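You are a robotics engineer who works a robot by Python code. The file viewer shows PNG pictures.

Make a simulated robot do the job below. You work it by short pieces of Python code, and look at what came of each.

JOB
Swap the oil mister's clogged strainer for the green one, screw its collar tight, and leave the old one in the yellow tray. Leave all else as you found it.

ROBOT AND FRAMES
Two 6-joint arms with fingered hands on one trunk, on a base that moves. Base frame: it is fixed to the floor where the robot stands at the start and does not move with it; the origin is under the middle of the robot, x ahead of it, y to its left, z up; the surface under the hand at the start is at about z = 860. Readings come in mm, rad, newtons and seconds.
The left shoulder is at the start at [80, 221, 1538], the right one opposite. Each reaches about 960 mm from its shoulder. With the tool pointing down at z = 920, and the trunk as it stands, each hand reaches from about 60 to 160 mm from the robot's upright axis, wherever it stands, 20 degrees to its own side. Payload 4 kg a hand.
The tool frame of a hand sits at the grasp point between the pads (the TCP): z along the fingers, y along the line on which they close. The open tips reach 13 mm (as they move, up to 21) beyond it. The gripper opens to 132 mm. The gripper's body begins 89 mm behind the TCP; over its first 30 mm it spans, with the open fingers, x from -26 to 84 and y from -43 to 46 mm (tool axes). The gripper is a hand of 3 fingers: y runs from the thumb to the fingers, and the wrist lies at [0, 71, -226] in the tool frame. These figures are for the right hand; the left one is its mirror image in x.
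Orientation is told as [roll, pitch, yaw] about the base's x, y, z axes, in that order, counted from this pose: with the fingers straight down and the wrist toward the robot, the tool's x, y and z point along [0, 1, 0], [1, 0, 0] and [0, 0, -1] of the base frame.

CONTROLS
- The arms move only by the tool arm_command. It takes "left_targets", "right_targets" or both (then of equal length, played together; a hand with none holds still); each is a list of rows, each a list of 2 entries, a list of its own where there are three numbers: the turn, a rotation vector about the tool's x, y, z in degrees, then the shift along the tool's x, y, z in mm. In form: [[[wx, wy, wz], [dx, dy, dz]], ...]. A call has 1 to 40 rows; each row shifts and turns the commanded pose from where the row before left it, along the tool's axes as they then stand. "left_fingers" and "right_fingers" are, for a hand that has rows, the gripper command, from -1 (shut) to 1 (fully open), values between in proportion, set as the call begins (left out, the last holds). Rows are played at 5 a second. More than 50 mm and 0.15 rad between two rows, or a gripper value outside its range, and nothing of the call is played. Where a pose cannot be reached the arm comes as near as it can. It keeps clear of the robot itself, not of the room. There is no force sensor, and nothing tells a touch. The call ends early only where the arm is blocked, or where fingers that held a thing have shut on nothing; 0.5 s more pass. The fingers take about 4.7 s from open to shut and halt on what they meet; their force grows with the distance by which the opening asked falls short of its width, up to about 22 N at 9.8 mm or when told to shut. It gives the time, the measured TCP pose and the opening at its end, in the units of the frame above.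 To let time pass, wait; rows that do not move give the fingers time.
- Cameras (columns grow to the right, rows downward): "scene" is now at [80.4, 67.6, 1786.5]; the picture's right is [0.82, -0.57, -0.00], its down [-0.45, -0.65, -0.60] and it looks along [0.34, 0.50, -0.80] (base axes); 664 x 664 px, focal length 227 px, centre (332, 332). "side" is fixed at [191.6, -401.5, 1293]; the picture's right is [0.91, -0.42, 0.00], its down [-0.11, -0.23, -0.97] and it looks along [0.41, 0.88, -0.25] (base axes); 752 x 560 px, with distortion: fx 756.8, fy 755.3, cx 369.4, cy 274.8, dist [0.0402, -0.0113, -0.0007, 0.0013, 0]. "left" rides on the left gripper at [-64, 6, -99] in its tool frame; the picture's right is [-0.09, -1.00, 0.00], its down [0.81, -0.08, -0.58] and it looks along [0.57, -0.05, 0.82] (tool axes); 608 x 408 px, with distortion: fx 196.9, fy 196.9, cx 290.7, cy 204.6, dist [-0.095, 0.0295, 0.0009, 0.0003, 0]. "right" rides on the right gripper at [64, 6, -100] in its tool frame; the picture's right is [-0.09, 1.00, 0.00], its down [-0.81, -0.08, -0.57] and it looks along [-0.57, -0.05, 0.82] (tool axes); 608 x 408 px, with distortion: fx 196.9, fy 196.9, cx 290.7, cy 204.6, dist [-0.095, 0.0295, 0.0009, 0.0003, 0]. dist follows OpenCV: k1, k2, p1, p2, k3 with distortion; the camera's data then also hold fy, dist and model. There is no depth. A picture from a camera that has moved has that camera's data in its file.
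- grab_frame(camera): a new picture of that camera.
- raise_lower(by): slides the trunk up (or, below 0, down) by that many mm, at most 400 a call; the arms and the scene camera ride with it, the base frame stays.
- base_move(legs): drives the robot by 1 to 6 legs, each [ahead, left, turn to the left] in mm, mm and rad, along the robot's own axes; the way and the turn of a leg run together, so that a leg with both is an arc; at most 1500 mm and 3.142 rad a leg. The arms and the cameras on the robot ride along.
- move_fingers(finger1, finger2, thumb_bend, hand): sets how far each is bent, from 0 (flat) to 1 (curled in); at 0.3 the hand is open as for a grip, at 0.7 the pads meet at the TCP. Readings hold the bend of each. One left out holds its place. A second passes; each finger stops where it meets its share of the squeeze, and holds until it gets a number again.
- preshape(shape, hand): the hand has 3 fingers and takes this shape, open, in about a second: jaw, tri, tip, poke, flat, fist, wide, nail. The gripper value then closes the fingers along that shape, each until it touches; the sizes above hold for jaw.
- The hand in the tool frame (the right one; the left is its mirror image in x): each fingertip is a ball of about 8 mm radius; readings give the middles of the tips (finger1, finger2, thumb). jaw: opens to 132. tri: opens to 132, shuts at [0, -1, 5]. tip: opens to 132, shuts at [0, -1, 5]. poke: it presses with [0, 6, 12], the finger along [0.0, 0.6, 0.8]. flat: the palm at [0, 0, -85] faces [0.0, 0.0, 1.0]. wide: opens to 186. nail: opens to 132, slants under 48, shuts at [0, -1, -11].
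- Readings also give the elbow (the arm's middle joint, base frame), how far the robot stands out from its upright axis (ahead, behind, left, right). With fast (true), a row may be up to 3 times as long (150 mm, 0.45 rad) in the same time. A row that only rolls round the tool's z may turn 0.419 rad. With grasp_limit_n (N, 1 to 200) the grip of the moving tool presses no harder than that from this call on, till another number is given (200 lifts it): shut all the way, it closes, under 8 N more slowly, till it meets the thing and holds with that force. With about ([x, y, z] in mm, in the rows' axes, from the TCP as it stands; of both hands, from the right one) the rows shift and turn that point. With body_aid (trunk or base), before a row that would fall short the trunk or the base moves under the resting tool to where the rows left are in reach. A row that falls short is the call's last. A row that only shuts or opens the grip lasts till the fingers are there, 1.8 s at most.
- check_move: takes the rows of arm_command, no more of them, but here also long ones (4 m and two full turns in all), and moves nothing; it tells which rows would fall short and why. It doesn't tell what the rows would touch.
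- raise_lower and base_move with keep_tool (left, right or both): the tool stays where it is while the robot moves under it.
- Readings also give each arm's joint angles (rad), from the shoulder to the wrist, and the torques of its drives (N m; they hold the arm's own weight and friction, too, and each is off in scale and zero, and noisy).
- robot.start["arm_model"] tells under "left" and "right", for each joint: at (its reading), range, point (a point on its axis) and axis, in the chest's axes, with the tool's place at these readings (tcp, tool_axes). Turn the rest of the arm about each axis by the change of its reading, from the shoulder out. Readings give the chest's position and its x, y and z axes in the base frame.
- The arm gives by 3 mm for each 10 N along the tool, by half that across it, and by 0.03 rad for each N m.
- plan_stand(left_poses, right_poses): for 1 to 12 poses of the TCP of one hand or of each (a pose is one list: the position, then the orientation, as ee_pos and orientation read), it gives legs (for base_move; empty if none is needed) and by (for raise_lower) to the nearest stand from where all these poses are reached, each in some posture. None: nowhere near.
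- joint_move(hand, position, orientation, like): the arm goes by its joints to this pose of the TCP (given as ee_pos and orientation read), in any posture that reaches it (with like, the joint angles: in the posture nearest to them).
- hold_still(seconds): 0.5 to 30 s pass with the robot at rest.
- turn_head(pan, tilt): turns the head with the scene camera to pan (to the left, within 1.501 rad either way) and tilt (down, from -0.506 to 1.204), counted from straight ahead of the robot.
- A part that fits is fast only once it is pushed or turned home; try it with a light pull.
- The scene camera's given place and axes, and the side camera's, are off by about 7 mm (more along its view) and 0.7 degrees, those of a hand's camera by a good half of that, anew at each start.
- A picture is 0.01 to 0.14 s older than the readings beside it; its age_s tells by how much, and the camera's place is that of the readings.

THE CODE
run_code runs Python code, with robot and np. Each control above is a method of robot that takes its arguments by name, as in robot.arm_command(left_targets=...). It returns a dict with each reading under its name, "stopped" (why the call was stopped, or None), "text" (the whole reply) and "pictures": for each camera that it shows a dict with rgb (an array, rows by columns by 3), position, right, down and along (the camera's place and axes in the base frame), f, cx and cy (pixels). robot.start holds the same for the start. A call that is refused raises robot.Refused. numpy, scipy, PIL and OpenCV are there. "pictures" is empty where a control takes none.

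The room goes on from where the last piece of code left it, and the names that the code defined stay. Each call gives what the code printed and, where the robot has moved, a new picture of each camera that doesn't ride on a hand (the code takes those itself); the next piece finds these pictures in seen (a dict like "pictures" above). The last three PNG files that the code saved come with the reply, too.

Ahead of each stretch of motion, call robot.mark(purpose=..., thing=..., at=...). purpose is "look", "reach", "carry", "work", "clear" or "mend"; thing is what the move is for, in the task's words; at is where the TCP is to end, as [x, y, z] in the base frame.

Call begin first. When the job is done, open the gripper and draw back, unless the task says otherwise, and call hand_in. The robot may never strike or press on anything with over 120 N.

Request:
begin()

```text
The code runs in /workdir/runs/start0.
time_s: 0.0
left_ee_pos: [575.3, 400.9, 1006.8]
left_orientation: [0.184, -0.465, -0.044]
left_width: 131.9
left_shape: jaw
left_bend: [0.3, 0.3, 0.3]
left_fingertips: [[-11.6, 73.8, 5.3], [12.1, 74.3, 4.6], [-0.2, -74.4, 4.7]]
left_joint angles: [0.3, 0.26, 0.0, 1.578, -0.236, -2.004, -0.323]
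left_joint torques: [0.14, 17.73, -0.28, 9.54, -0.21, -0.12, -0.13]
left_elbow: [203.7, 260.0, 1184.0]
right_ee_pos: [562.3, 86.8, 986.4]
right_orientation: [-0.002, 0.002, 0.0]
right_width: 131.9
right_shape: jaw
right_bend: [0.3, 0.3, 0.3]
right_fingertips: [[12.6, 73.9, 5.4], [-11.9, 73.7, 5.3], [0.6, -75.1, 3.2]]
right_joint angles: [-0.51, 0.803, 0.0, 0.611, 0.354, -2.019, 0.564]
right_joint torques: [-0.56, 20.23, 1.3, 5.16, 0.48, -0.52, 0.15]
right_elbow: [338.7, -77.6, 1303.3]
trunk travel left (down, up): [-790.0, 50.0]
robot x, y, heading: [3.0, 1.9, -0.005]
stands out: [698.0, 290.0, 425.0, 316.0]
chest position: [4.8, 0.9, 1537.4]
chest axes: [[1.0, 0.0, -0.003], [0.0, 1.0, -0.0012], [0.003, 0.0012, 1.0]]
head pan, tilt: [0.967, 0.918]
at 0 s; pictures: scene, side
```

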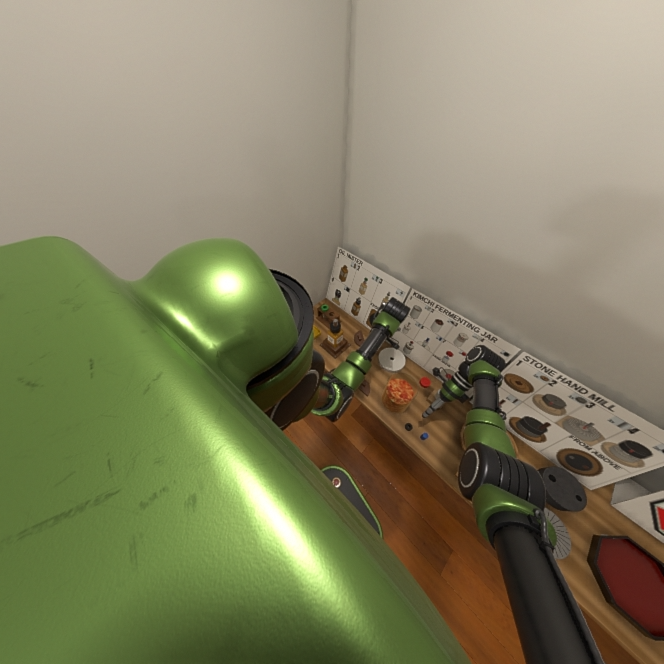

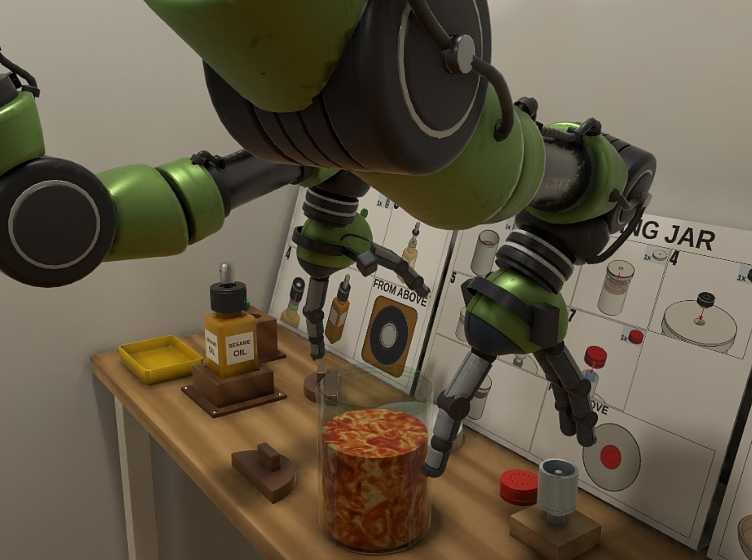

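```python
from PIL import Image
import cv2, json
print(robot.start.keys())
print(json.dumps(robot.start['arm_model'],default=lambda o:o.tolist()))
def save(p,name,box=None,s=1):
    im=Image.fromarray(np.asarray(p['rgb']).astype(np.uint8))
    if box: im=im.crop(box)
    if s!=1: im=im.resize((int(im.width*s),int(im.height*s)),Image.LANCZOS)
    im.save(name)
P0=robot.start['pictures']
for k,v in P0.items(): print(k,{a:b for a,b in v.items() if a!='rgb'})
l=robot.grab_frame(camera='left'); print(l.keys())
L0=l['pictures']['left']
print({a:b for a,b in L0.items() if a!='rgb'})
save(L0,'l.png',s=2)
save(P0['side'],'side.png',(90,170,450,470),3)
save(P0['scene'],'scene.png',(300,235,440,395),6)
```

```text
dict_keys(['stopped', 'text', 'time_s', 'left_ee_pos', 'left_orientation', 'left_width', 'left_shape', 'left_bend', 'left_fingertips', 'left_joint angles', 'left_joint torques', 'left_elbow', 'right_ee_pos', 'right_orientation', 'right_width', 'right_shape', 'right_bend', 'right_fingertips', 'right_joint angles', 'right_joint torques', 'right_elbow', 'trunk travel left (down, up)', 'robot x, y, heading', 'stands out', 'chest position', 'chest axes', 'head pan, tilt', 'pictures', 'arm_model'])
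{"left": {"at": [0.29985, 0.26058, 0.0, 1.57725, -0.23527, -2.00364, -0.32236], "range": [[-1.8675, 1.8675], [-1.15192, 2.16421], [0.0, 0.0], [0.03491, 2.56563], [-2.86234, 2.86234], [-2.00713, 2.00713], [-3.00197, 3.00197]], "point": [[75.1, 218.8, 104.2], [75.4, 218.9, 0.6], [103.4, 227.6, -108.0], [203.8, 258.7, -351.5], [314.3, 292.9, -358.8], [528.4, 359.0, -296.8], [512.7, 369.7, -364.1]], "axis": [[-0.003, -0.0012, 1.0], [0.2954, -0.9554, -0.0003], [0.0, 0.0, 0.0], [0.2954, -0.9554, -0.0003], [-0.9207, -0.2846, -0.2669], [0.3466, -0.9106, -0.225], [0.2236, -0.1527, 0.9626]], "slides": [false, false, false, false, false, false, false], "tcp": [568.1, 399.3, -526.4], "tool_axes": [[-0.0402, 0.9854, 0.1656], [0.8898, -0.0401, 0.4547], [0.4547, 0.1657, -0.8751]]}, "right": {"at": [-0.50876, 0.80285, 0.0, 0.61156, 0.35413, -2.01952, 0.56322], "range": [[-1.8675, 1.8675], [-1.15192, 2.16421], [0.0, 0.0], [0.03491, 2.56563], [-2.86234, 2.86234], [-2.00713, 2.00713], [-3.00197, 3.00197]], "point": [[75.1, -222.9, 103.7], [75.4, -222.7, 0.1], [146.3, -183.2, -77.8], [334.7, -78.2, -232.2], [424.1, -28.4, -286.4], [624.8, 83.6, -321.9], [580.1, 83.7, -375.7]], "axis": [[0.003, 0.0012, -1.0], [0.4872, -0.8733, 0.0004], [0.0, 0.0, 0.0], [0.4872, -0.8733, 0.0004], [0.8631, 0.4814, -0.1527], [0.4108, -0.845, -0.3424], [-0.6391, 0.001, -0.7691]], "slides": [false, false, false, false, false, false, false], "tcp": [555.2, 83.9, -547.8], "tool_axes": [[-0.0001, 1.0, 0.0013], [1.0, 0.0001, 0.0048], [0.0048, 0.0013, -1.0]]}}
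scene {'position': array([  80.4,   67.6, 1786.5]), 'right': array([ 0.8226, -0.5686, -0.0017]), 'down': array([-0.4536, -0.6545, -0.6048]), 'along': array([ 0.3427,  0.4983, -0.7964]), 'f': 227.4, 'cx': 332.0, 'cy': 332.0, 'age_s': 0.017}
right {'position': array([ 567.6,  150.6, 1084.8]), 'right': array([ 9.957e-01, -9.300e-02, -4.000e-04]), 'down': array([-0.0757, -0.813 ,  0.5773]), 'along': array([-0.0541, -0.5748, -0.8164]), 'f': 196.9, 'cx': 290.7, 'cy': 204.6, 'fy': 196.9, 'dist': array([-0.095 ,  0.0295,  0.0009,  0.0003,  0.    ]), 'model': 'radial', 'age_s': 0.031}
left {'position': array([ 536.3,  322.4, 1087.1]), 'right': array([-0.8851, -0.0528, -0.4625]), 'down': array([-0.3577,  0.7127,  0.6034]), 'along': array([ 0.2977,  0.6995, -0.6496]), 'f': 196.9, 'cx': 290.7, 'cy': 204.6, 'fy': 196.9, 'dist': array([-0.095 ,  0.0295,  0.0009,  0.0003,  0.    ]), 'model': 'radial', 'age_s': 0.018}
side {'position': array([ 191.6, -401.5, 1293. ]), 'right': array([ 0.9073, -0.4204,  0.    ]), 'down': array([-0.107 , -0.2308, -0.9671]), 'along': array([ 0.4066,  0.8775, -0.2544]), 'f': 756.8, 'cx': 369.4, 'cy': 274.8, 'fy': 755.3, 'dist': array([ 0.0402, -0.0113, -0.0007,  0.0013,  0.    ]), 'model': 'radial', 'age_s': 0.044}
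dict_keys(['stopped', 'text', 'taken', 'pictures'])
{'position': array([ 536.3,  322.4, 1087.1]), 'right': array([-0.8851, -0.0528, -0.4625]), 'down': array([-0.3577,  0.7127,  0.6034]), 'along': array([ 0.2977,  0.6995, -0.6496]), 'f': 196.9, 'cx': 290.7, 'cy': 204.6, 'fy': 196.9, 'dist': array([-0.095 ,  0.0295,  0.0009,  0.0003,  0.    ]), 'model': 'radial', 'age_s': 0.018}
at 0 s; pictures: l.png, side.png, scene.png
```

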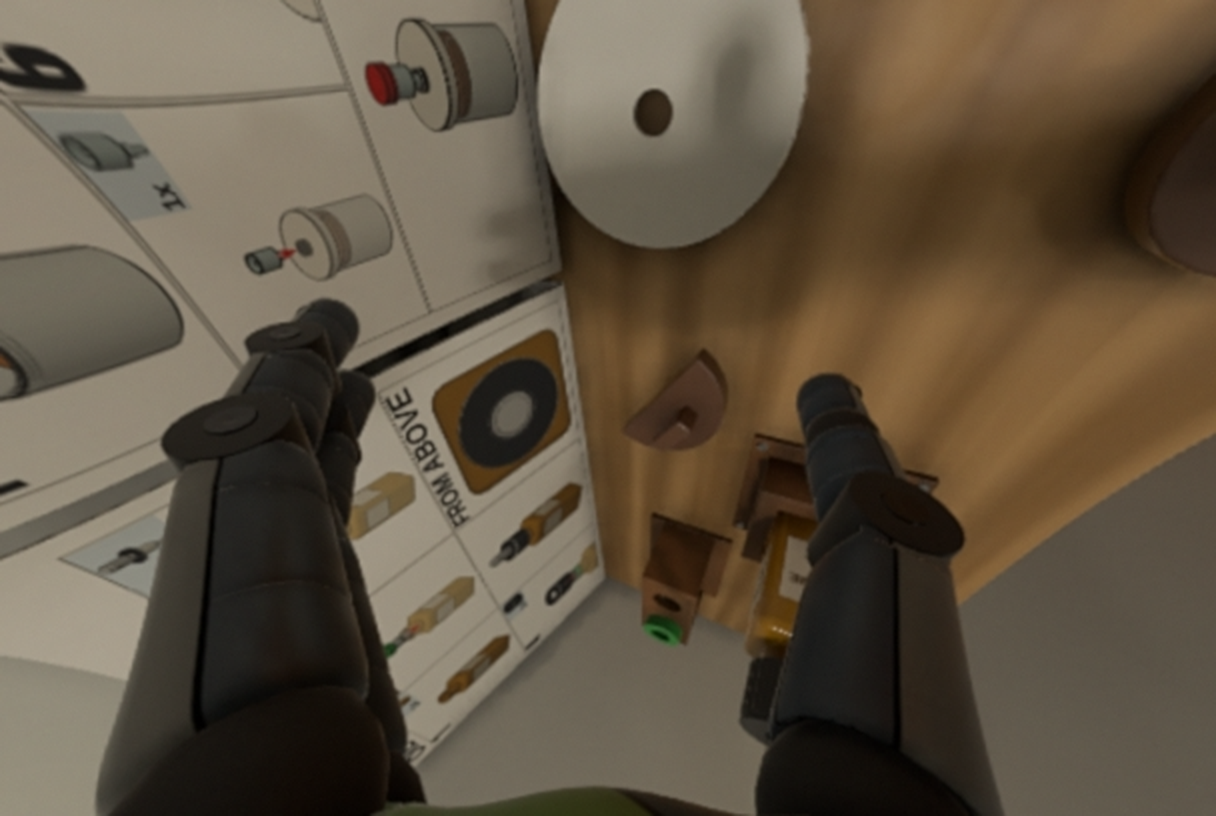

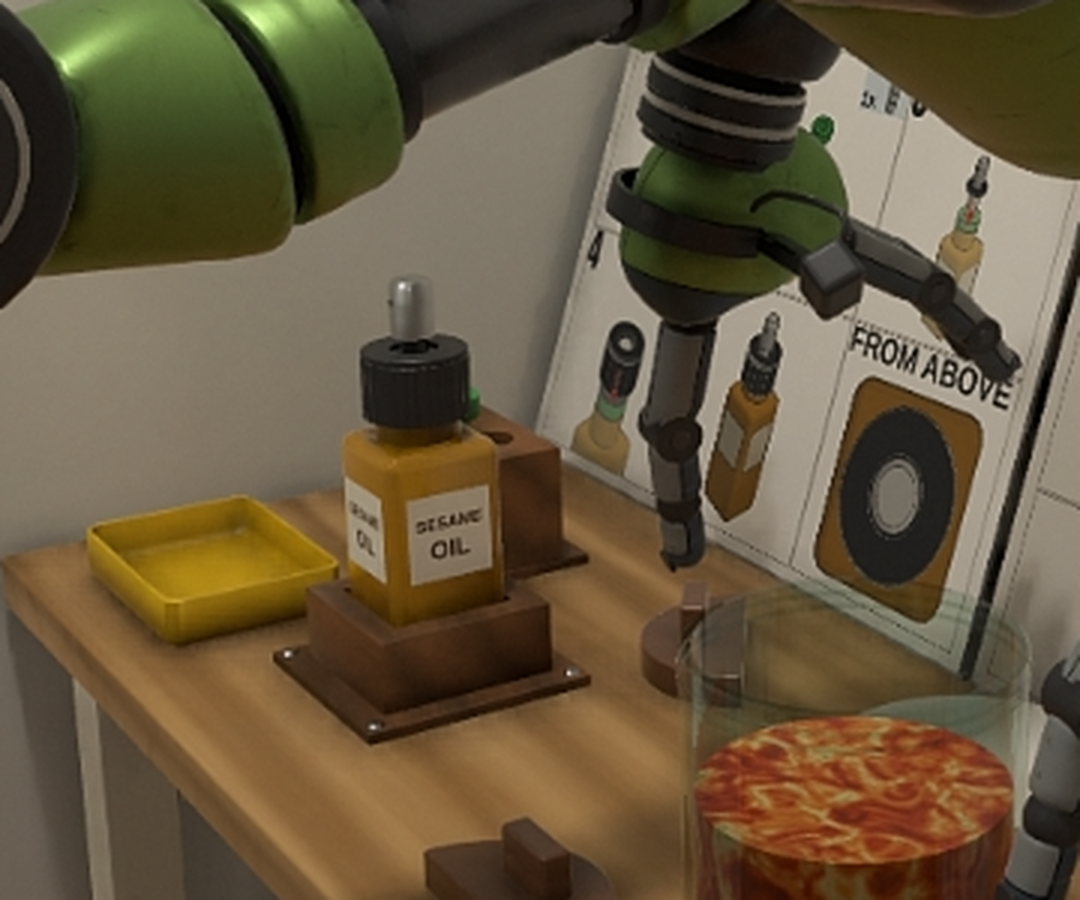

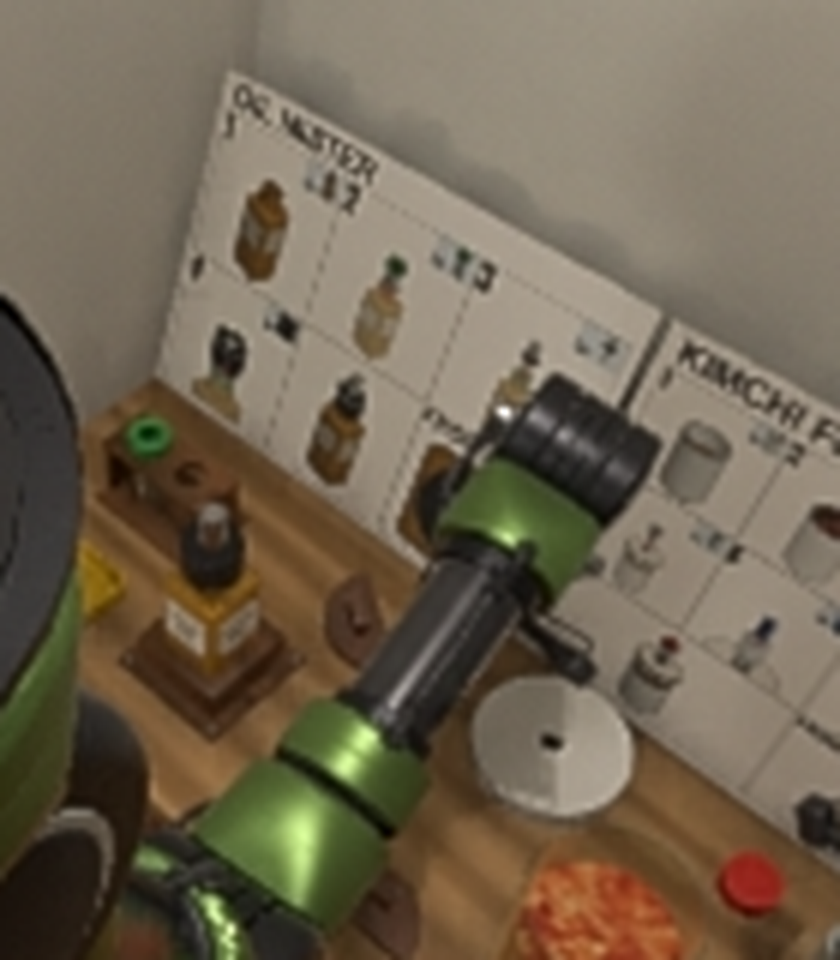

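```python
from scipy.spatial.transform import Rotation as Rot
np.set_printoptions(precision=3,suppress=True)
def KD(p):
    K=np.array([[p['f'],0,p['cx']],[0,p.get('fy',p['f']),p['cy']],[0,0,1.]])
    return K,np.array(p.get('dist',np.zeros(5)),float)
def ray(p,u,v):
    K,D=KD(p)
    x,y=cv2.undistortPointsIter(np.array([[[u,v]]],float),K,D,None,None,(3,100,1e-9))[0,0]
    d=p['right']*x+p['down']*y+p['along']
    return np.array(p['position'],float),d/np.linalg.norm(d)
def proj(p,X):
    X=np.atleast_2d(np.array(X,float))-p['position']
    c=np.stack([X@p['right'],X@p['down'],X@p['along']],1)
    K,D=KD(p)
    return cv2.projectPoints(c,np.zeros(3),np.zeros(3),K,D)[0][:,0]
def onz(p,u,v,z):
    o,d=ray(p,u,v); return o+d*(z-o[2])/d[2]
def tri(*obs):
    A=np.zeros((3,3));b=np.zeros(3);rs=[]
    for p,u,v in obs:
        o,d=ray(p,u,v);M=np.eye(3)-np.outer(d,d);A+=M;b+=M@o;rs.append((o,M))
    X=np.linalg.solve(A,b)
    return X,[round(float(np.linalg.norm(M@(X-o))),1) for o,M in rs]
S=P0['side'];C=P0['scene']
s=lambda u,v:(S,90+u/3-.5,170+v/3-.5)
c=lambda u,v:(C,300+u/6-.5,235+v/6-.5)
l_=lambda u,v:(L0,u/2-.5,v/2-.5)
print('nozzle top',tri(s(410,280),c(213,512)))
print('plate near corner',tri(s(372,738),c(213,736),l_(936,478)))
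print('plate right corner',tri(s(590,677),c(303,657),l_(756,436)))
print('plate left corner',tri(s(274,657),c(120,660)))
print('green',tri(c(149,433),l_(662,631)))
print('hole',tri(c(190,474),l_(667,602),s(497,437)))
print('weight knob',tri(c(357,615),l_(678,433),s(695,590)))
for n,(u,v) in dict(a=(170,642),b=(95,572),c=(335,595)).items(): print('tray',n,onz(*s(u,v),860))
for n,(u,v) in dict(a=(170,605),b=(88,528),c=(338,566),d=(240,496)).items(): print('tray top',n,onz(*s(u,v),880))
print('table corner',onz(*s(3,560),860),onz(*s(330,897),860))
print('collar top',onz(*s(414,347),1020))
save(L0,'l.png',(290,200,480,390),6)
save(P0['right'],'r.png',s=2)
im=Image.fromarray(L0['rgb']).crop((150,130,320,400)).rotate(-100,expand=True,resample=Image.BICUBIC); im.resize((im.width*4,im.height*4),Image.LANCZOS).save('l2.png')
```

```text
nozzle top (array([ 436.98 ,  572.041, 1052.563]), [5.8, 5.8])
plate near corner (array([395.502, 507.303, 864.919]), [6.3, 9.6, 6.8])
plate right corner (array([501.636, 529.608, 862.853]), [5.5, 6.9, 6.5])
plate left corner (array([375.243, 614.159, 866.406]), [7.1, 7.1])
green (array([503.032, 754.385, 934.29 ]), [4.4, 4.4])
hole (array([509.173, 703.074, 926.896]), [4.0, 3.7, 3.8])
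weight knob (array([550.053, 521.131, 898.133]), [3.3, 7.2, 5.5])
tray a [328.53  664.503 860.   ]
tray b [308.232 776.889 860.   ]
tray c [414.316 691.499 860.   ]
tray top a [329.515 661.749 880.   ]
tray top b [308.007 790.369 880.   ]
tray top c [414.203 679.411 880.   ]
tray top d [389.761 808.282 880.   ]
table corner [266.651 815.784 860.   ] [343.651 386.271 860.   ]
collar top [ 431.39   570.525 1020.   ]
at 0 s; pictures: l.png, r.png, l2.png
```

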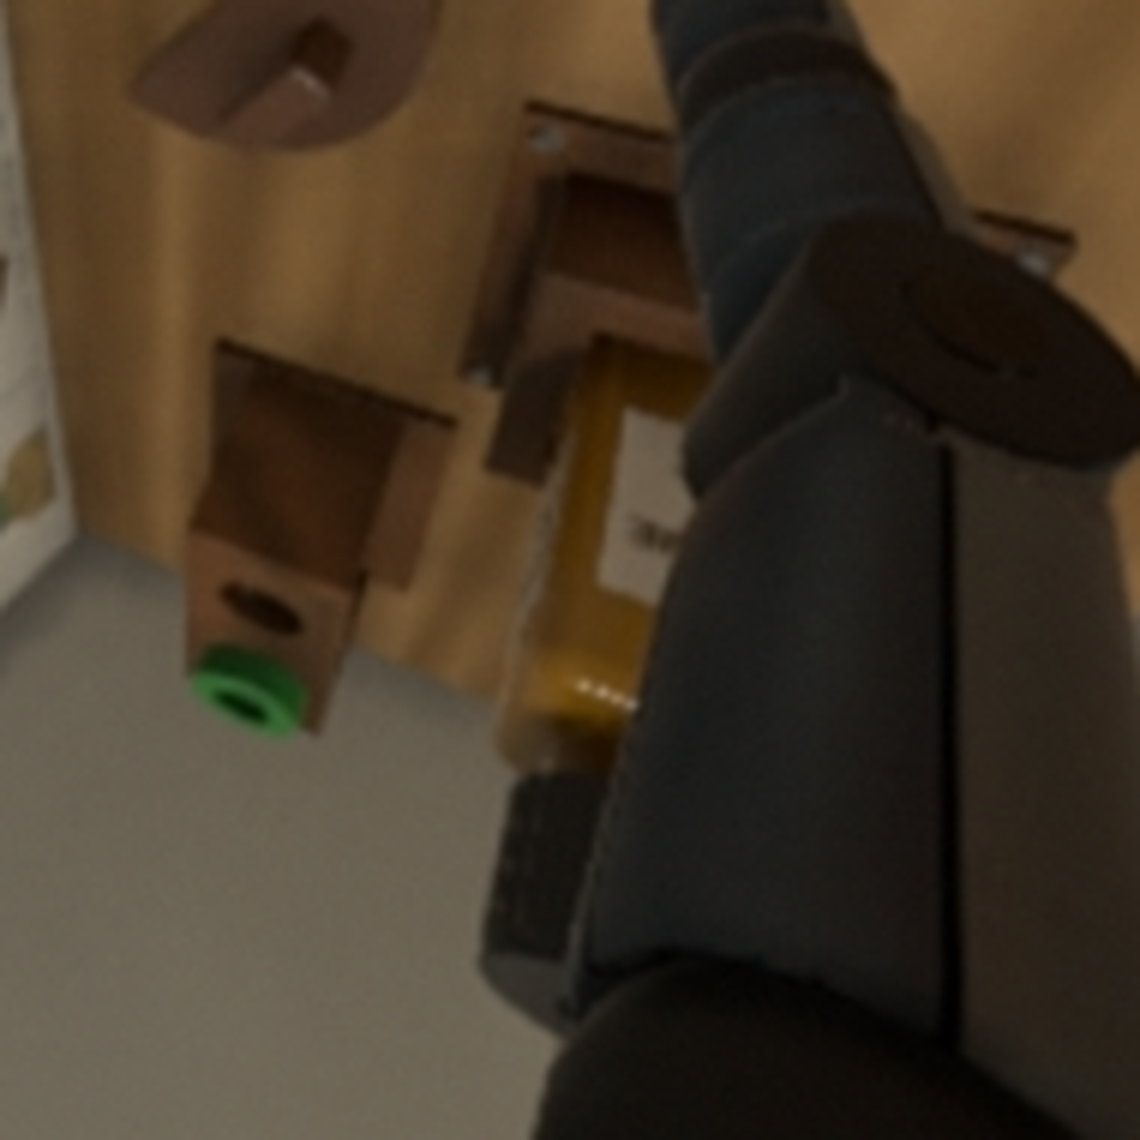

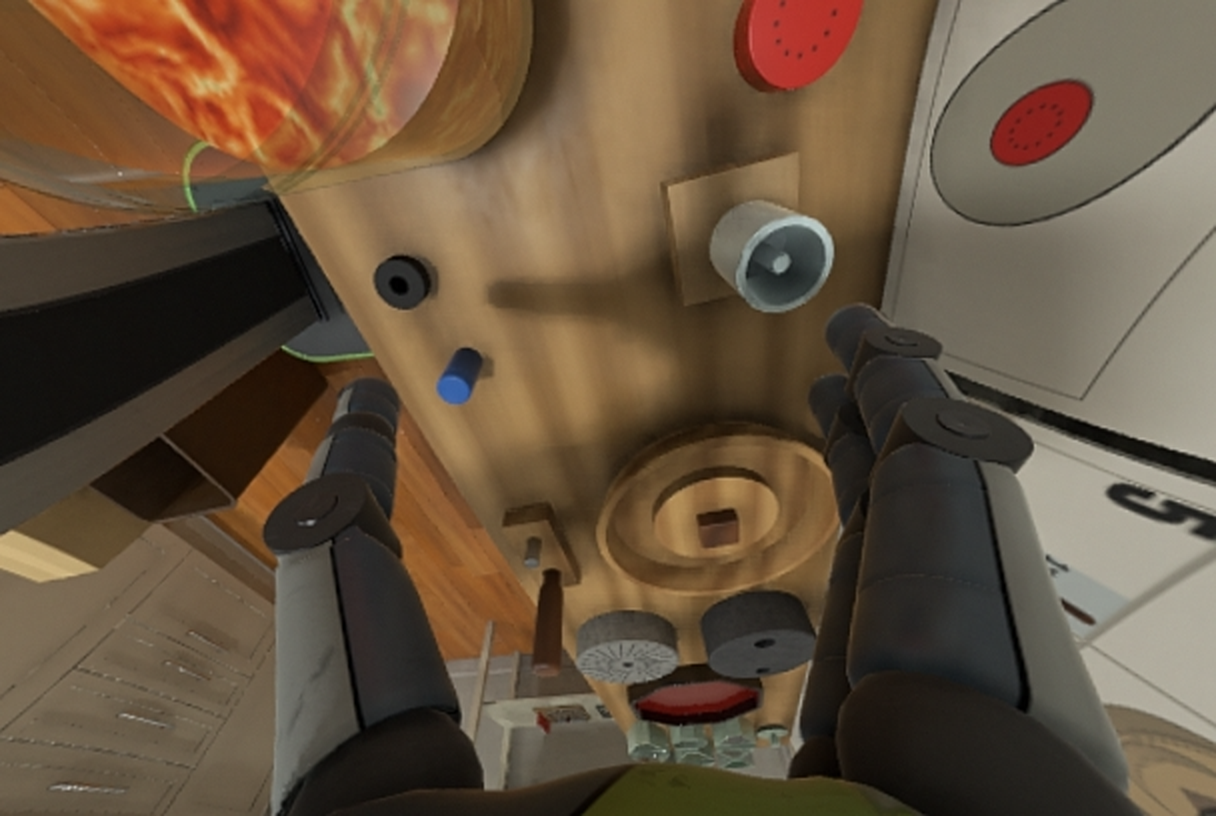

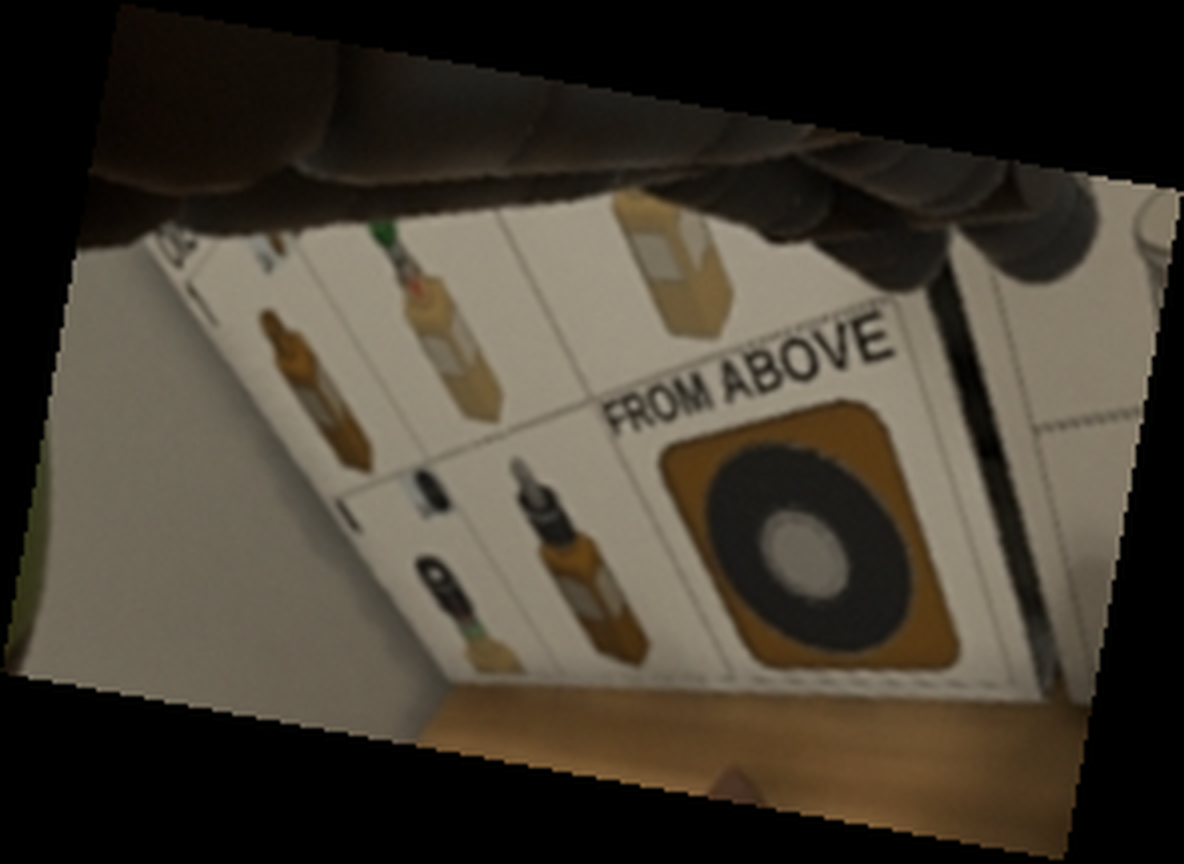

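```python
from scipy.optimize import least_squares
AM=robot.start['arm_model']
R0=np.array([[0,1,0],[1,0,0],[0,0,-1.]]).T
def Rori(o): return Rot.from_euler('xyz',o).as_matrix()@R0
def oriR(R): return Rot.from_matrix(R@R0.T).as_euler('xyz')
st=robot.start
print(Rori(st['left_orientation']).T)
def rodr(a,t):
    K=np.array([[0,-a[2],a[1]],[a[2],0,-a[0]],[-a[1],a[0],0]]);return np.eye(3)+np.sin(t)*K+(1-np.cos(t))*K@K
def fk(h,q,cp,ca,pts=False):
    m=AM[h];R=np.eye(3);t=np.zeros(3);P=[]
    for i in range(7):
        a=np.array(m['axis'][i]);p=np.array(m['point'][i])
        P.append(R@p+t)
        if np.linalg.norm(a)<.5: continue
        Ri=rodr(a/np.linalg.norm(a),q[i]-m['at'][i])
        t=t+R@(p-Ri@p);R=R@Ri
    Cc=np.array(ca).T
    X=Cc@(R@np.array(m['tcp'])+t)+cp;RR=Cc@R@np.array(m['tool_axes']).T
    if pts: return X,RR,[Cc@p+cp for p in P]
    return X,RR
IDX=[0,1,3,4,5,6]
def ik(h,X,R,q0,cp,ca):
    rg=np.array(AM[h]['range'])[IDX]
    def f(x):
        q=np.zeros(7);q[IDX]=x
        a,b=fk(h,q,cp,ca)
        return np.r_[(a-X)/200,Rot.from_matrix(b@R.T).as_rotvec()]
    r=least_squares(f,np.clip(np.array(q0)[IDX],rg[:,0]+1e-4,rg[:,1]-1e-4),bounds=(rg[:,0],rg[:,1]),max_nfev=40)
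    q=np.zeros(7);q[IDX]=r.x
    return q,np.linalg.norm(r.fun)
cp=np.array(st['chest position']);ca=st['chest axes']
print(fk('left',st['left_joint angles'],cp,ca))
import time
t=time.time()
for name,X in dict(bottle=[437,571,1005],rack=[503,754,930],tray=[360,735,900]).items():
  print(name)
  for yaw in range(-180,180,30):
    sols=[]
    for q0 in ([.6,.4,0,1,0,-1.5,0],[.6,.4,0,1,-1,-1,-2],[.6,.4,0,1,1,-1,2],[.6,.4,0,1,2,1,0],[.6,.4,0,1,-2,1,0]):
        q,e=ik('left',np.array(X,float),Rori([0,0,np.radians(yaw)]),q0,cp,ca)
        if e<2e-3 and not any(np.abs(q-s_).max()<.05 for s_ in sols): sols.append(q)
    print(yaw,[np.round(s_[IDX],2).tolist() for s_ in sols])
print(time.time()-t)
```

```text
[[-0.039  0.986  0.164]
 [ 0.893 -0.039  0.448]
 [ 0.448  0.163 -0.879]]
(array([ 570.995,  399.67 , 1008.797]), array([[-0.039,  0.891,  0.452],
       [ 0.986, -0.04 ,  0.165],
       [ 0.165,  0.452, -0.877]]))
bottle
-180 [[0.89, 0.2, 1.63, 0.53, -1.38, 2.27], [0.89, 0.2, 1.63, -2.61, 1.38, -0.87]]
-150 [[0.82, 0.15, 1.7, 0.2, -1.18, 2.83]]
-120 [[0.73, 0.15, 1.7, -0.22, -1.19, -2.82]]
-90 [[0.67, 0.21, 1.63, -0.54, -1.39, -2.26], [0.67, 0.21, 1.63, 2.6, 1.39, 0.88]]
-60 [[0.64, 0.3, 1.5, -0.7, -1.67, -1.8], [0.64, 0.3, 1.5, 2.44, 1.67, 1.34]]
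-30 [[0.65, 0.4, 1.35, -0.7, -1.96, -1.38], [0.65, 0.4, 1.35, 2.45, 1.96, 1.77]]
0 []
30 []
60 []
90 []
120 [[0.91, 0.4, 1.36, 0.7, -1.96, 1.39], [0.91, 0.4, 1.36, -2.44, 1.96, -1.75]]
150 [[0.92, 0.29, 1.51, 0.69, -1.67, 1.82], [0.92, 0.29, 1.51, -2.45, 1.66, -1.32]]
rack
-180 []
-150 []
-120 [[0.88, 0.89, 0.25, -0.24, -0.46, -2.8]]
-90 []
-60 []
-30 []
0 []
30 []
60 []
90 []
120 []
150 []
tray
-180 [[1.19, 0.56, 0.78, 0.71, -1.15, 1.72], [1.19, 0.56, 0.78, -2.43, 1.15, -1.42]]
-150 [[1.14, 0.44, 0.98, 0.5, -0.89, 2.31], [1.14, 0.44, 0.98, -2.64, 0.88, -0.84]]
-120 []
-90 [[1.01, 0.44, 0.99, -0.47, -0.86, -2.37], [1.01, 0.44, 0.99, 2.67, 0.86, 0.77]]
-60 [[0.96, 0.55, 0.81, -0.7, -1.12, -1.77], [0.96, 0.54, 0.81, 2.44, 1.12, 1.37]]
-30 [[0.95, 0.78, 0.38, -0.72, -1.32, -1.23], [0.95, 0.78, 0.38, 2.42, 1.32, 1.91]]
0 []
30 []
60 []
90 []
120 []
150 [[1.19, 0.86, 0.21, 0.73, -1.28, 1.14], [1.19, 0.86, 0.21, -2.42, 1.28, -2.01]]
4.298267602920532
at 0 s; pictures: none, as the robot has not moved
```

```python
I3=np.eye(3)
def yawmap(h,r,z,step=15):
    sy=219 if h=='left' else -222.7
    X=np.array([75+r,sy,z]);cp0=np.array([0,0,1537.4]);out=''
    for yaw in range(-180,181,step):
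        q,e=ik(h,X,Rori([0,0,np.radians(yaw)]),[0,.6,0,.9,0.6*np.sin(np.radians(yaw))*(1 if h=='left' else -1),-1.5,np.radians(yaw)*.95*(1 if h=='left' else -1)],cp0,I3)
        out+=('#' if q[3]>.3 and abs(q[5])<1.97 else '+') if e<1e-3 else '.'
    return out
for z in (880,930,1000,1080,1150):
    print('z',z)
    for r in (350,420,480,520,550,580,620):
        print(r,yawmap('right',r,z))
print('base lobe',[onz(C,330,468,z) for z in (50,150,250)],[onz(C,382,535,z) for z in (50,150,250)])
print('sheet bottom',onz(*l_(606,580),860),onz(*l_(562,285),860),onz(*s(965,680),860),onz(*s(535,445),860))
print('jar',onz(S,376,530,860),onz(C,396,403,860))
Xj=onz(S,376,530,860)
for z in (1000,1020,1040): print(z,proj(S,[Xj[0],Xj[1],z]))
for z in (1100,1150,1200):print('sheet top',onz(*c(230,70),z),onz(*c(662,318),z))
```

```text
z 880
350 .########.......########.
420 .########+.....+########.
480 .###########+###########.
520 .#########.....#########.
550 .#######.........#######.
580 .#####.............#####.
620 .###.................###.
z 930
350 .#######.........#######.
420 .#######.........#######.
480 .########.......########.
520 .#########+...+#########.
550 .#########+...+#########.
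580 .#######.........#######.
620 .#####.............#####.
z 1000
350 .######...........######.
420 .######...........######.
480 .######+.........+######.
520 .#######.........#######.
550 .#######+.......+#######.
580 .########+++++++########.
620 .#######.........#######.
z 1080
350 .#####.............#####.
420 .#####.............#####.
480 .#####+...........+#####.
520 .######...........######.
550 .######...........######.
580 .######+.........+######.
620 .#######+.......+#######.
z 1150
350 .####...............####.
420 .####...............####.
480 .####+.............+####.
520 .#####.............#####.
550 .#####.............#####.
580 .#####+...........+#####.
620 .######...........######.
base lobe [array([176.639, 235.339,  50.   ]), array([171.097, 225.679, 150.   ]), array([165.554, 216.02 , 250.   ])] [array([ 234.53 , -206.506,   50.   ]), array([ 225.654, -190.721,  150.   ]), array([ 216.778, -174.936,  250.   ])]
sheet bottom [584.123 876.658 860.   ] [663.534 453.58  860.   ] [656.05  462.365 860.   ] [581.613 886.705 860.   ]
jar [474.067 192.969 860.   ] [487.003 193.476 860.   ]
1000 [[376.209 398.041]]
1020 [[376.249 378.194]]
1040 [[376.29  358.072]]
sheet top [ 726.853  950.568 1100.   ] [ 801.691  504.37  1100.   ]
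sheet top [ 679.77   886.258 1150.   ] [ 749.157  472.559 1150.   ]
sheet top [ 632.687  821.949 1200.   ] [ 696.623  440.747 1200.   ]
at 0 s; pictures: none, as the robot has not moved
```

```python
th=np.radians(10.5);U=np.array([np.cos(th),np.sin(th),0]);V=np.array([-np.sin(th),np.cos(th),0])
uv=lambda X:np.array([np.dot(X,U),np.dot(X,V),X[2]])
xy=lambda u,v,z:u*U+v*V+np.array([0,0,z])
g=C['rgb'].astype(float).mean(2)
for r in (20,60,100,140,180,220,235):
    row=g[r-4:r+5,320:380].mean(0);cx=320+row.argmin()
    o,d=ray(C,cx,r)
    print(r,cx,[uv(o+d*(u-o@U)/(d@U)) for u in (830,860,900)])
print('leg',[uv(onz(S,117,403,z)) for z in (820,800,780)])
save(C,'scene.png',(230,180,470,560),3)
save(S,'side.png',(0,250,330,560),3)
for r in (530,540,550,560,570):
    q,e=ik('right',np.array([75+r,-222.7,1008]),Rori([0,0,0]),[0,.6,0,.9,0,-1.5,0],np.array([0,0,1587]),I3);print(r,q,e)
```

```text
20 350 [array([ 830.   ,  721.082, 1806.016]), array([ 860.   ,  748.265, 1806.809]), array([ 900.   ,  784.509, 1807.866])]
60 349 [array([ 830.   ,  719.399, 1739.814]), array([ 860.   ,  746.514, 1737.917]), array([ 900.   ,  782.666, 1735.389])]
100 347 [array([ 830.   ,  721.544, 1660.366]), array([ 860.   ,  748.745, 1655.243]), array([ 900.   ,  785.014, 1648.412])]
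140 345 [array([ 830.   ,  724.167, 1563.163]), array([ 860.   ,  751.475, 1554.091]), array([ 900.   ,  787.886, 1541.997])]
180 344 [array([ 830.   ,  722.233, 1442.767]), array([ 860.   ,  749.462, 1428.806]), array([ 900.   ,  785.768, 1410.191])]
220 342 [array([ 830.   ,  725.696, 1286.935]), array([ 860.   ,  753.066, 1266.644]), array([ 900.   ,  789.56 , 1239.591])]
235 342 [array([ 830.   ,  722.553, 1218.219]), array([ 860.   ,  749.795, 1195.137]), array([ 900.   ,  786.119, 1164.362])]
leg [array([413.81 , 640.825, 820.   ]), array([426.436, 686.09 , 800.   ]), array([439.061, 731.355, 780.   ])]
530 [ 0.001  0.827  0.     0.439 -0.002 -2.007 -0.   ] 0.06632498049390811
540 [ 0.001  0.821  0.     0.466 -0.002 -2.007 -0.   ] 0.03376233059843229
550 [ 0.001  0.816  0.     0.489 -0.001 -2.007 -0.   ] 0.0005509794960217485
560 [ 0.001  0.956  0.     0.211 -0.001 -1.864 -0.   ] 0.005270351378997287
570 [ 0.001  0.961  0.     0.211 -0.001 -1.848 -0.   ] 0.03387388980436998
at 0 s; pictures: scene.png, side.png
```

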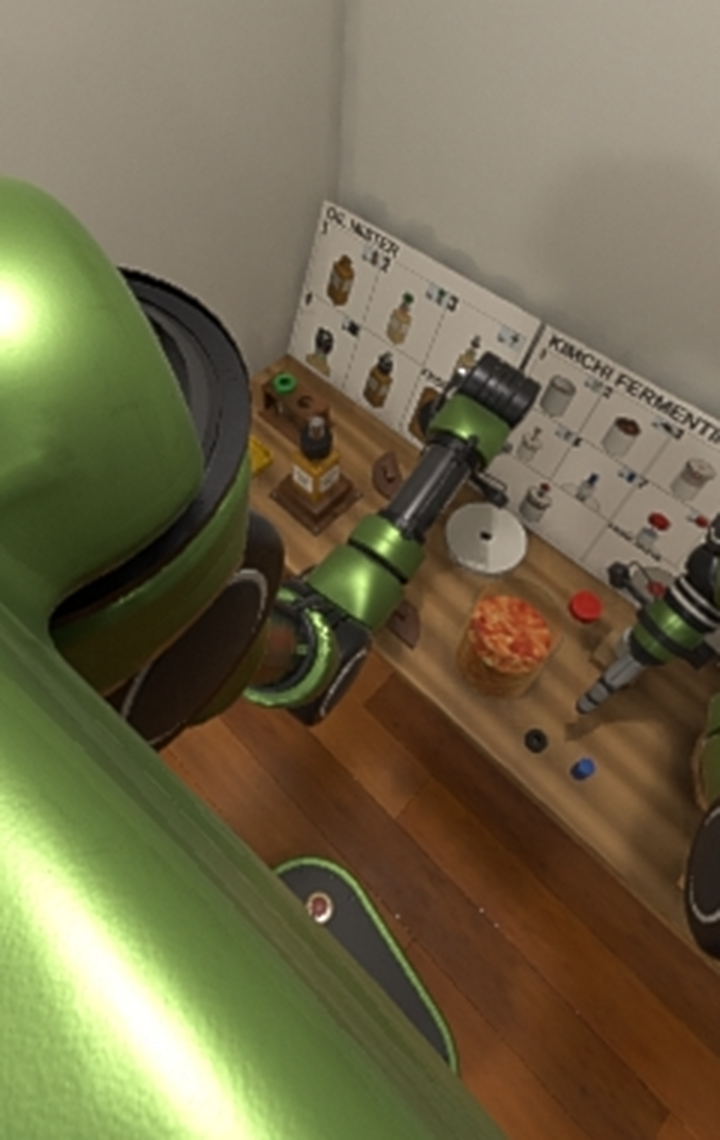

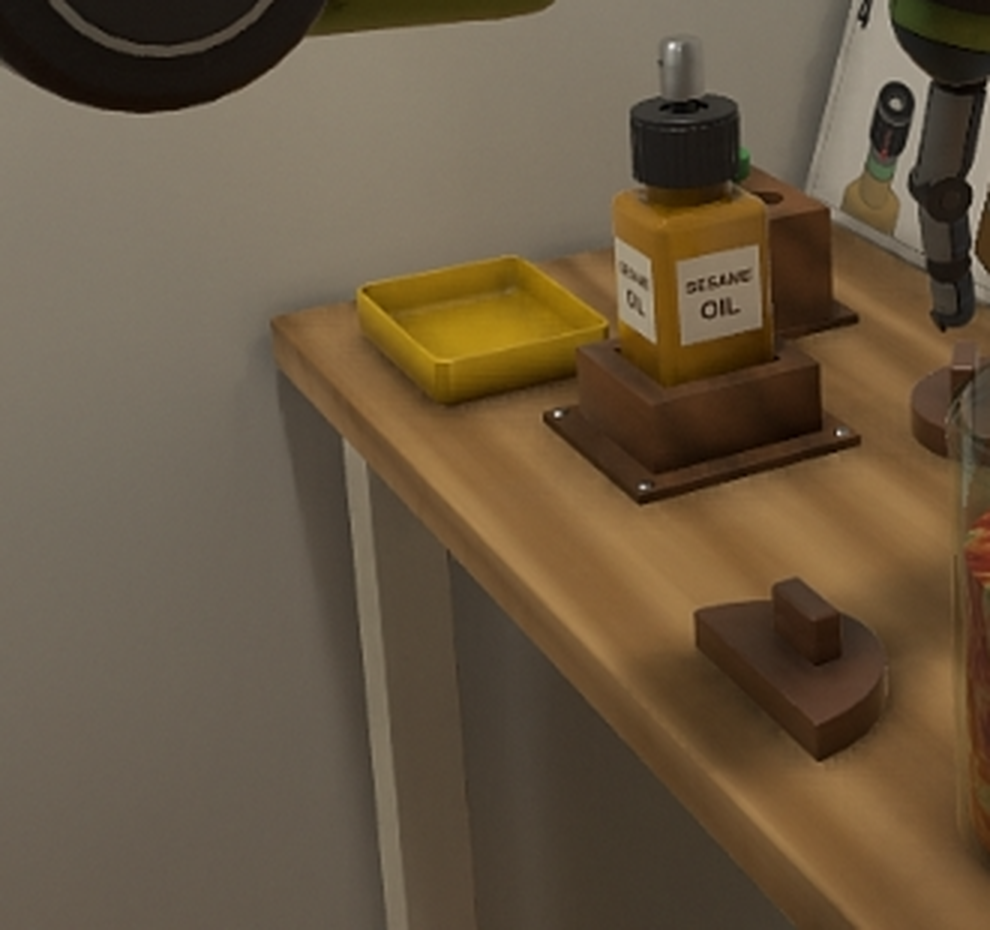

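```python
from scipy.spatial.transform import Slerp
last=dict(robot.start)
def upd(r,show=True):
    last.update({k:v for k,v in r.items() if k not in('pictures',)})
    if show:
        print('stopped',r['stopped'],'t',r.get('time_s'))
        for h in('left','right'):
            print(h,last[h+'_ee_pos'],np.degrees(last[h+'_orientation']).round(1),'w',last[h+'_width'],'tips',last[h+'_fingertips'],'\n   q',last[h+'_joint angles'],'tau',last[h+'_joint torques'])
        print('base',last['robot x, y, heading'],'chest',last['chest position'])
    return r
def pose(h): return np.array(last[h+'_ee_pos'],float),Rori(last[h+'_orientation'])
def Ry(yaw): return Rori([0,0,np.radians(yaw)])
def rows(start,poses):
    X,R=start;out=[]
    for X2,R2 in poses:
        out.append([np.degrees(Rot.from_matrix(R.T@R2).as_rotvec()).tolist(),(R.T@(X2-X)).tolist()]);X,R=X2,R2
    return out
def slerp(Ra,Rb,t): return Ra@Rot.from_rotvec(Rot.from_matrix(Ra.T@Rb).as_rotvec()*t).as_matrix()
sm=lambda t:(lambda t:t*t*(3-2*t))(np.clip(t,0,1))
def bez(P,t):
    P=[np.array(p,float) for p in P]
    while len(P)>1:P=[a*(1-t)+b*t for a,b in zip(P,P[1:])]
    return P[0]
def ease(n,a=.25):
    t=(np.arange(n)+.5)/n;v=np.minimum(1,np.minimum(t,1-t)/a+.15);return np.cumsum(v)/v.sum()
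def simulate(h,poses,cp=None,ca=None,q=None,every=1):
    cp=np.array(last['chest position']) if cp is None else cp;ca=last['chest axes'] if ca is None else ca
    q=last[h+'_joint angles'] if q is None else q
    for i,(X,R) in enumerate(poses):
        q,e=ik(h,X,R,q,cp,ca)
        if i%every==0 or i==len(poses)-1 or e>2e-3: print(i,X.round(),np.degrees(oriR(R)).round(),q[IDX].round(2),round(e,3))
up=np.array([0,0,45.]);cp1=cp+up
plans={}
for h,X,yaw,q0 in(('left',[370,315,1090],-128,[.3,0,0,1.8,-.4,-1.6,-2.5]),('right',[485,150,1140],-124,[-.7,.6,0,1.3,.2,-1.3,2.7])):
    qa=np.array(last[h+'_joint angles']);qb,e=ik(h,np.array(X,float),Ry(yaw),q0,cp1,ca);print(h,qb,e)
    Xa,Ra=pose(h);Xa=Xa+up
    d0=Xa-fk(h,qa,cp1,ca)[0]
    ps=[]
    for t in ease(22):
        Xf,Rf=fk(h,qa+(qb-qa)*t,cp1,ca);Rf=Rot.from_matrix(Rf).as_matrix()
        mid=Xa+[-10,0,(X[2]-Xa[2])*.8]
        ps.append((bez([Xa,mid,X],t) if h=='right' else Xf+d0*(1-t),Rf))
    ps[-1]=(np.array(X,float),Ry(yaw));plans[h]=ps
    simulate(h,ps,cp1,every=2)
```

```text
left [ 0.159 -0.313  0.     2.294 -0.457 -1.444 -2.461] 2.839279495501051e-15
0 [ 575.  398. 1052.] [ 11. -27.  -4.] [ 0.3   0.26  1.57 -0.24 -1.99 -0.35] 0.0
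2 [ 572.  385. 1051.] [ 11. -28. -12.] [ 0.29  0.23  1.61 -0.25 -1.96 -0.47] 0.0
4 [ 562.  364. 1051.] [ 12. -28. -25.] [ 0.28  0.17  1.68 -0.27 -1.9  -0.68] 0.0
6 [ 546.  341. 1052.] [ 13. -28. -40.] [ 0.26  0.11  1.76 -0.3  -1.84 -0.92] 0.0
8 [ 524.  322. 1053.] [ 15. -26. -55.] [ 0.25  0.04  1.85 -0.32 -1.78 -1.15] 0.0
10 [ 499.  307. 1056.] [ 15. -22. -70.] [ 0.23 -0.02  1.93 -0.35 -1.72 -1.39] 0.0
12 [ 470.  299. 1059.] [ 15. -18. -84.] [ 0.21 -0.09  2.01 -0.37 -1.66 -1.63] 0.0
14 [ 440.  296. 1064.] [ 13. -13. -97.] [ 0.2  -0.15  2.09 -0.4  -1.6  -1.87] 0.0
16 [ 411.  299. 1071.] [   9.   -7. -109.] [ 0.18 -0.22  2.17 -0.42 -1.54 -2.1 ] 0.0
18 [ 387.  307. 1081.] [   4.   -3. -120.] [ 0.17 -0.27  2.24 -0.44 -1.48 -2.31] 0.0
20 [ 373.  313. 1088.] [   1.   -1. -127.] [ 0.16 -0.31  2.28 -0.45 -1.45 -2.43] 0.0
21 [ 370.  315. 1090.] [   0.    0. -128.] [ 0.16 -0.31  2.29 -0.46 -1.44 -2.46] 0.0
right [-0.709  0.338  0.     1.712  0.175 -1.373  2.899] 1.3383185929451999e-11
0 [ 562.   87. 1034.] [-1. -1. -1.] [-0.51  0.81  0.6   0.35 -2.    0.59] 0.0
1 [ 561.   87. 1038.] [-2. -3. -4.] [-0.52  0.78  0.67  0.35 -2.01  0.66] 0.005
2 [ 561.   87. 1043.] [-4. -5. -7.] [-0.54  0.75  0.75  0.36 -2.01  0.76] 0.014
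3 [ 559.   88. 1050.] [ -5.  -8. -12.] [-0.55  0.71  0.85  0.35 -2.01  0.88] 0.013
4 [ 557.   89. 1059.] [ -7. -12. -18.] [-0.57  0.66  0.97  0.35 -2.    1.02] 0.0
6 [ 552.   92. 1075.] [ -7. -18. -31.] [-0.61  0.61  1.11  0.33 -1.95  1.3 ] 0.0
8 [ 546.   96. 1089.] [ -4. -23. -46.] [-0.64  0.57  1.21  0.3  -1.87  1.57] 0.0
10 [ 538.  103. 1102.] [ -0. -25. -62.] [-0.67  0.54  1.3   0.27 -1.79  1.82] 0.0
12 [ 529.  110. 1113.] [  4. -23. -78.] [-0.69  0.51  1.38  0.24 -1.7   2.07] 0.0
14 [ 518.  120. 1123.] [  7. -18. -93.] [-0.7   0.48  1.47  0.21 -1.62  2.31] 0.0
16 [ 506.  131. 1131.] [   6.  -12. -106.] [-0.71  0.43  1.56  0.19 -1.53  2.55] 0.0
18 [ 494.  141. 1137.] [   4.   -5. -117.] [-0.71  0.38  1.65  0.18 -1.44  2.75] 0.0
20 [ 487.  148. 1139.] [   1.   -1. -123.] [-0.71  0.35  1.7   0.18 -1.39  2.87] 0.0
21 [ 485.  150. 1140.] [   0.    0. -124.] [-0.71  0.34  1.71  0.17 -1.37  2.9 ] 0.0
at 0 s; pictures: none, as the robot has not moved
```

```python
G=lambda w:float(np.clip(w/66-1,-1,1))
h='right';X=np.array([485,150,1140.]);qa=np.array(last[h+'_joint angles']);qb,e=ik(h,X,Ry(-124),[-.7,.6,0,1.3,.2,-1.3,2.7],cp1,ca)
Xa=pose(h)[0]+up;d0=Xa-fk(h,qa,cp1,ca)[0];ps=[]
for t in ease(22):
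    Xf,Rf=fk(h,qa+(qb-qa)*t,cp1,ca);ps.append((Xf+d0*(1-t),Rot.from_matrix(Rf).as_matrix()))
ps[-1]=(X,Ry(-124))
ps=[(np.array([a[0][0]*.5+b[0][0]*.5,b[0][1],a[0][2]+ (b[0][2]-a[0][2])*sm((i-1)/6)]),a[1]) for i,(a,b) in enumerate(zip(ps,plans['right']))]
simulate(h,ps,cp1,every=3)
print([ (p[0]+p[1]@[0,-75,13]).round().tolist() for p in ps[::2]])
plans['right']=ps
robot.mark(purpose='reach',thing="oil mister's collar",at=[432,560,1140])
upd(robot.raise_lower(by=45))
def replan(h):
    X,R=pose(h);d=X-(np.array(st[h+'_ee_pos'])+up);n=len(plans[h])
    return rows((X,R),[(p[0]+d*(1-(i+1)/n),p[1]) for i,p in enumerate(plans[h])])
print(robot.check_move(left_targets=replan('left'),right_targets=replan('right'))['text'])
```

```text
0 [ 563.   87. 1031.] [-1. -1. -1.] [-0.51  0.83  0.57  0.35 -1.98  0.58] 0.0
3 [ 568.   88. 1038.] [ -5.  -8. -12.] [-0.55  0.74  0.76  0.34 -1.96  0.85] 0.0
6 [ 568.   92. 1073.] [ -7. -18. -31.] [-0.6   0.66  1.02  0.32 -1.91  1.27] 0.0
9 [ 559.   99. 1096.] [ -2. -24. -54.] [-0.64  0.6   1.18  0.28 -1.81  1.67] 0.0
12 [ 542.  110. 1113.] [  4. -23. -78.] [-0.67  0.54  1.33  0.24 -1.69  2.05] 0.0
15 [ 520.  125. 1127.] [   7.  -15. -100.] [-0.69  0.47  1.49  0.2  -1.57  2.42] 0.0
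18 [ 496.  141. 1137.] [   4.   -5. -117.] [-0.71  0.39  1.64  0.18 -1.44  2.75] 0.0
21 [ 485.  150. 1140.] [   0.    0. -124.] [-0.71  0.34  1.71  0.17 -1.37  2.9 ] 0.0
[[488.0, 88.0, 1017.0], [493.0, 96.0, 1014.0], [501.0, 109.0, 1020.0], [510.0, 125.0, 1037.0], [518.0, 142.0, 1048.0], [525.0, 158.0, 1059.0], [530.0, 173.0, 1072.0], [532.0, 187.0, 1087.0], [532.0, 198.0, 1103.0], [530.0, 207.0, 1117.0], [528.0, 211.0, 1125.0]]
stopped None t 1.4
left [574.4, 401.7, 1050.1] [ 10.5 -26.5  -2.5] w 131.9 tips [[-11.6, 73.8, 5.3], [12.1, 74.3, 4.6], [-0.2, -74.4, 4.7]] 
   q [0.3, 0.262, 0.0, 1.576, -0.236, -2.005, -0.323] tau [0.52, 17.53, -0.41, 9.55, -0.26, -0.13, -0.22]
right [561.4, 86.5, 1030.6] [-0.1  0.1  0. ] w 131.9 tips [[12.6, 73.9, 5.4], [-11.9, 73.7, 5.3], [0.6, -75.1, 3.2]] 
   q [-0.508, 0.803, 0.0, 0.611, 0.354, -2.021, 0.564] tau [-1.12, 19.81, 1.6, 4.62, 0.45, -0.58, 0.01]
base [3.0, 1.9, -0.005] chest [5.6, 1.2, 1581.3]
every row is in reach
left fingertips at the last pose, as now bent (base frame): [[313.0, 263.0, 1086.0], [332.0, 248.0, 1086.0], [414.0, 373.0, 1088.0]]
right fingertips at the last pose, as now bent (base frame): [[451.0, 80.0, 1137.0], [431.0, 94.0, 1137.0], [525.0, 211.0, 1138.0]]
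at 1 s; pictures: scene, side
```

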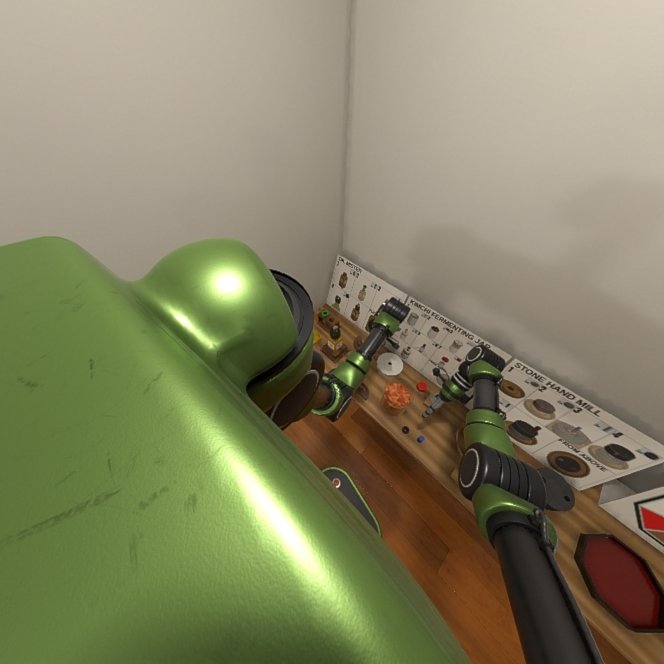

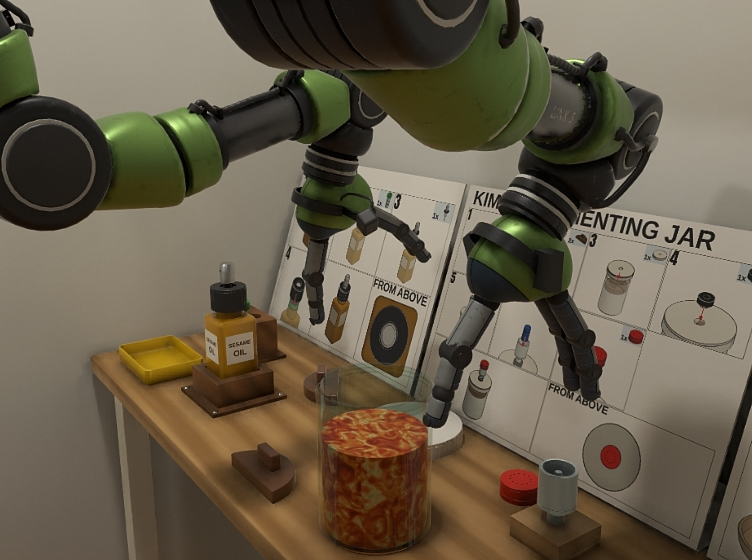

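```python
L1=robot.grab_frame(camera='left')['pictures']['left']
save(seen['side'],'side.png',(270,160,470,400),4)
r=upd(robot.arm_command(left_targets=replan('left'),right_targets=replan('right'),left_fingers=G(50),right_fingers=G(72)))
print(r['pictures'].keys())
L2=robot.grab_frame(camera='left')['pictures']['left'];save(L2,'l.png',s=2)
print(last['stands out'],last['left_elbow'],last['right_elbow'])
```

```text
stopped None t 7.3
left [368.1, 314.5, 1090.9] [  -0.1    0.2 -127.8] w 50.6 tips [[-12.1, 33.6, 5.1], [12.2, 32.8, 5.2], [0.1, -33.3, 4.0]] 
   q [0.147, -0.323, 0.0, 2.307, -0.468, -1.45, -2.449] tau [0.43, 3.56, -0.66, 9.82, -0.34, 0.33, -0.16]
right [481.9, 148.2, 1142.7] [  -0.1    0.2 -124.1] w 71.8 tips [[11.6, 44.0, 5.0], [-12.4, 43.9, 4.9], [0.6, -45.2, 4.3]] 
   q [-0.707, 0.323, 0.0, 1.744, 0.176, -1.386, 2.901] tau [-0.7, 13.34, 0.93, 6.17, 0.28, 0.3, 0.06]
base [3.0, 1.9, -0.005] chest [3.2, 1.2, 1583.4]
dict_keys([])
[557.0, 290.0, 377.0, 320.0] [-1.8, 209.2, 1213.4] [197.6, -116.2, 1238.2]
at 7 s; pictures: scene, side, side.png, l.png
```

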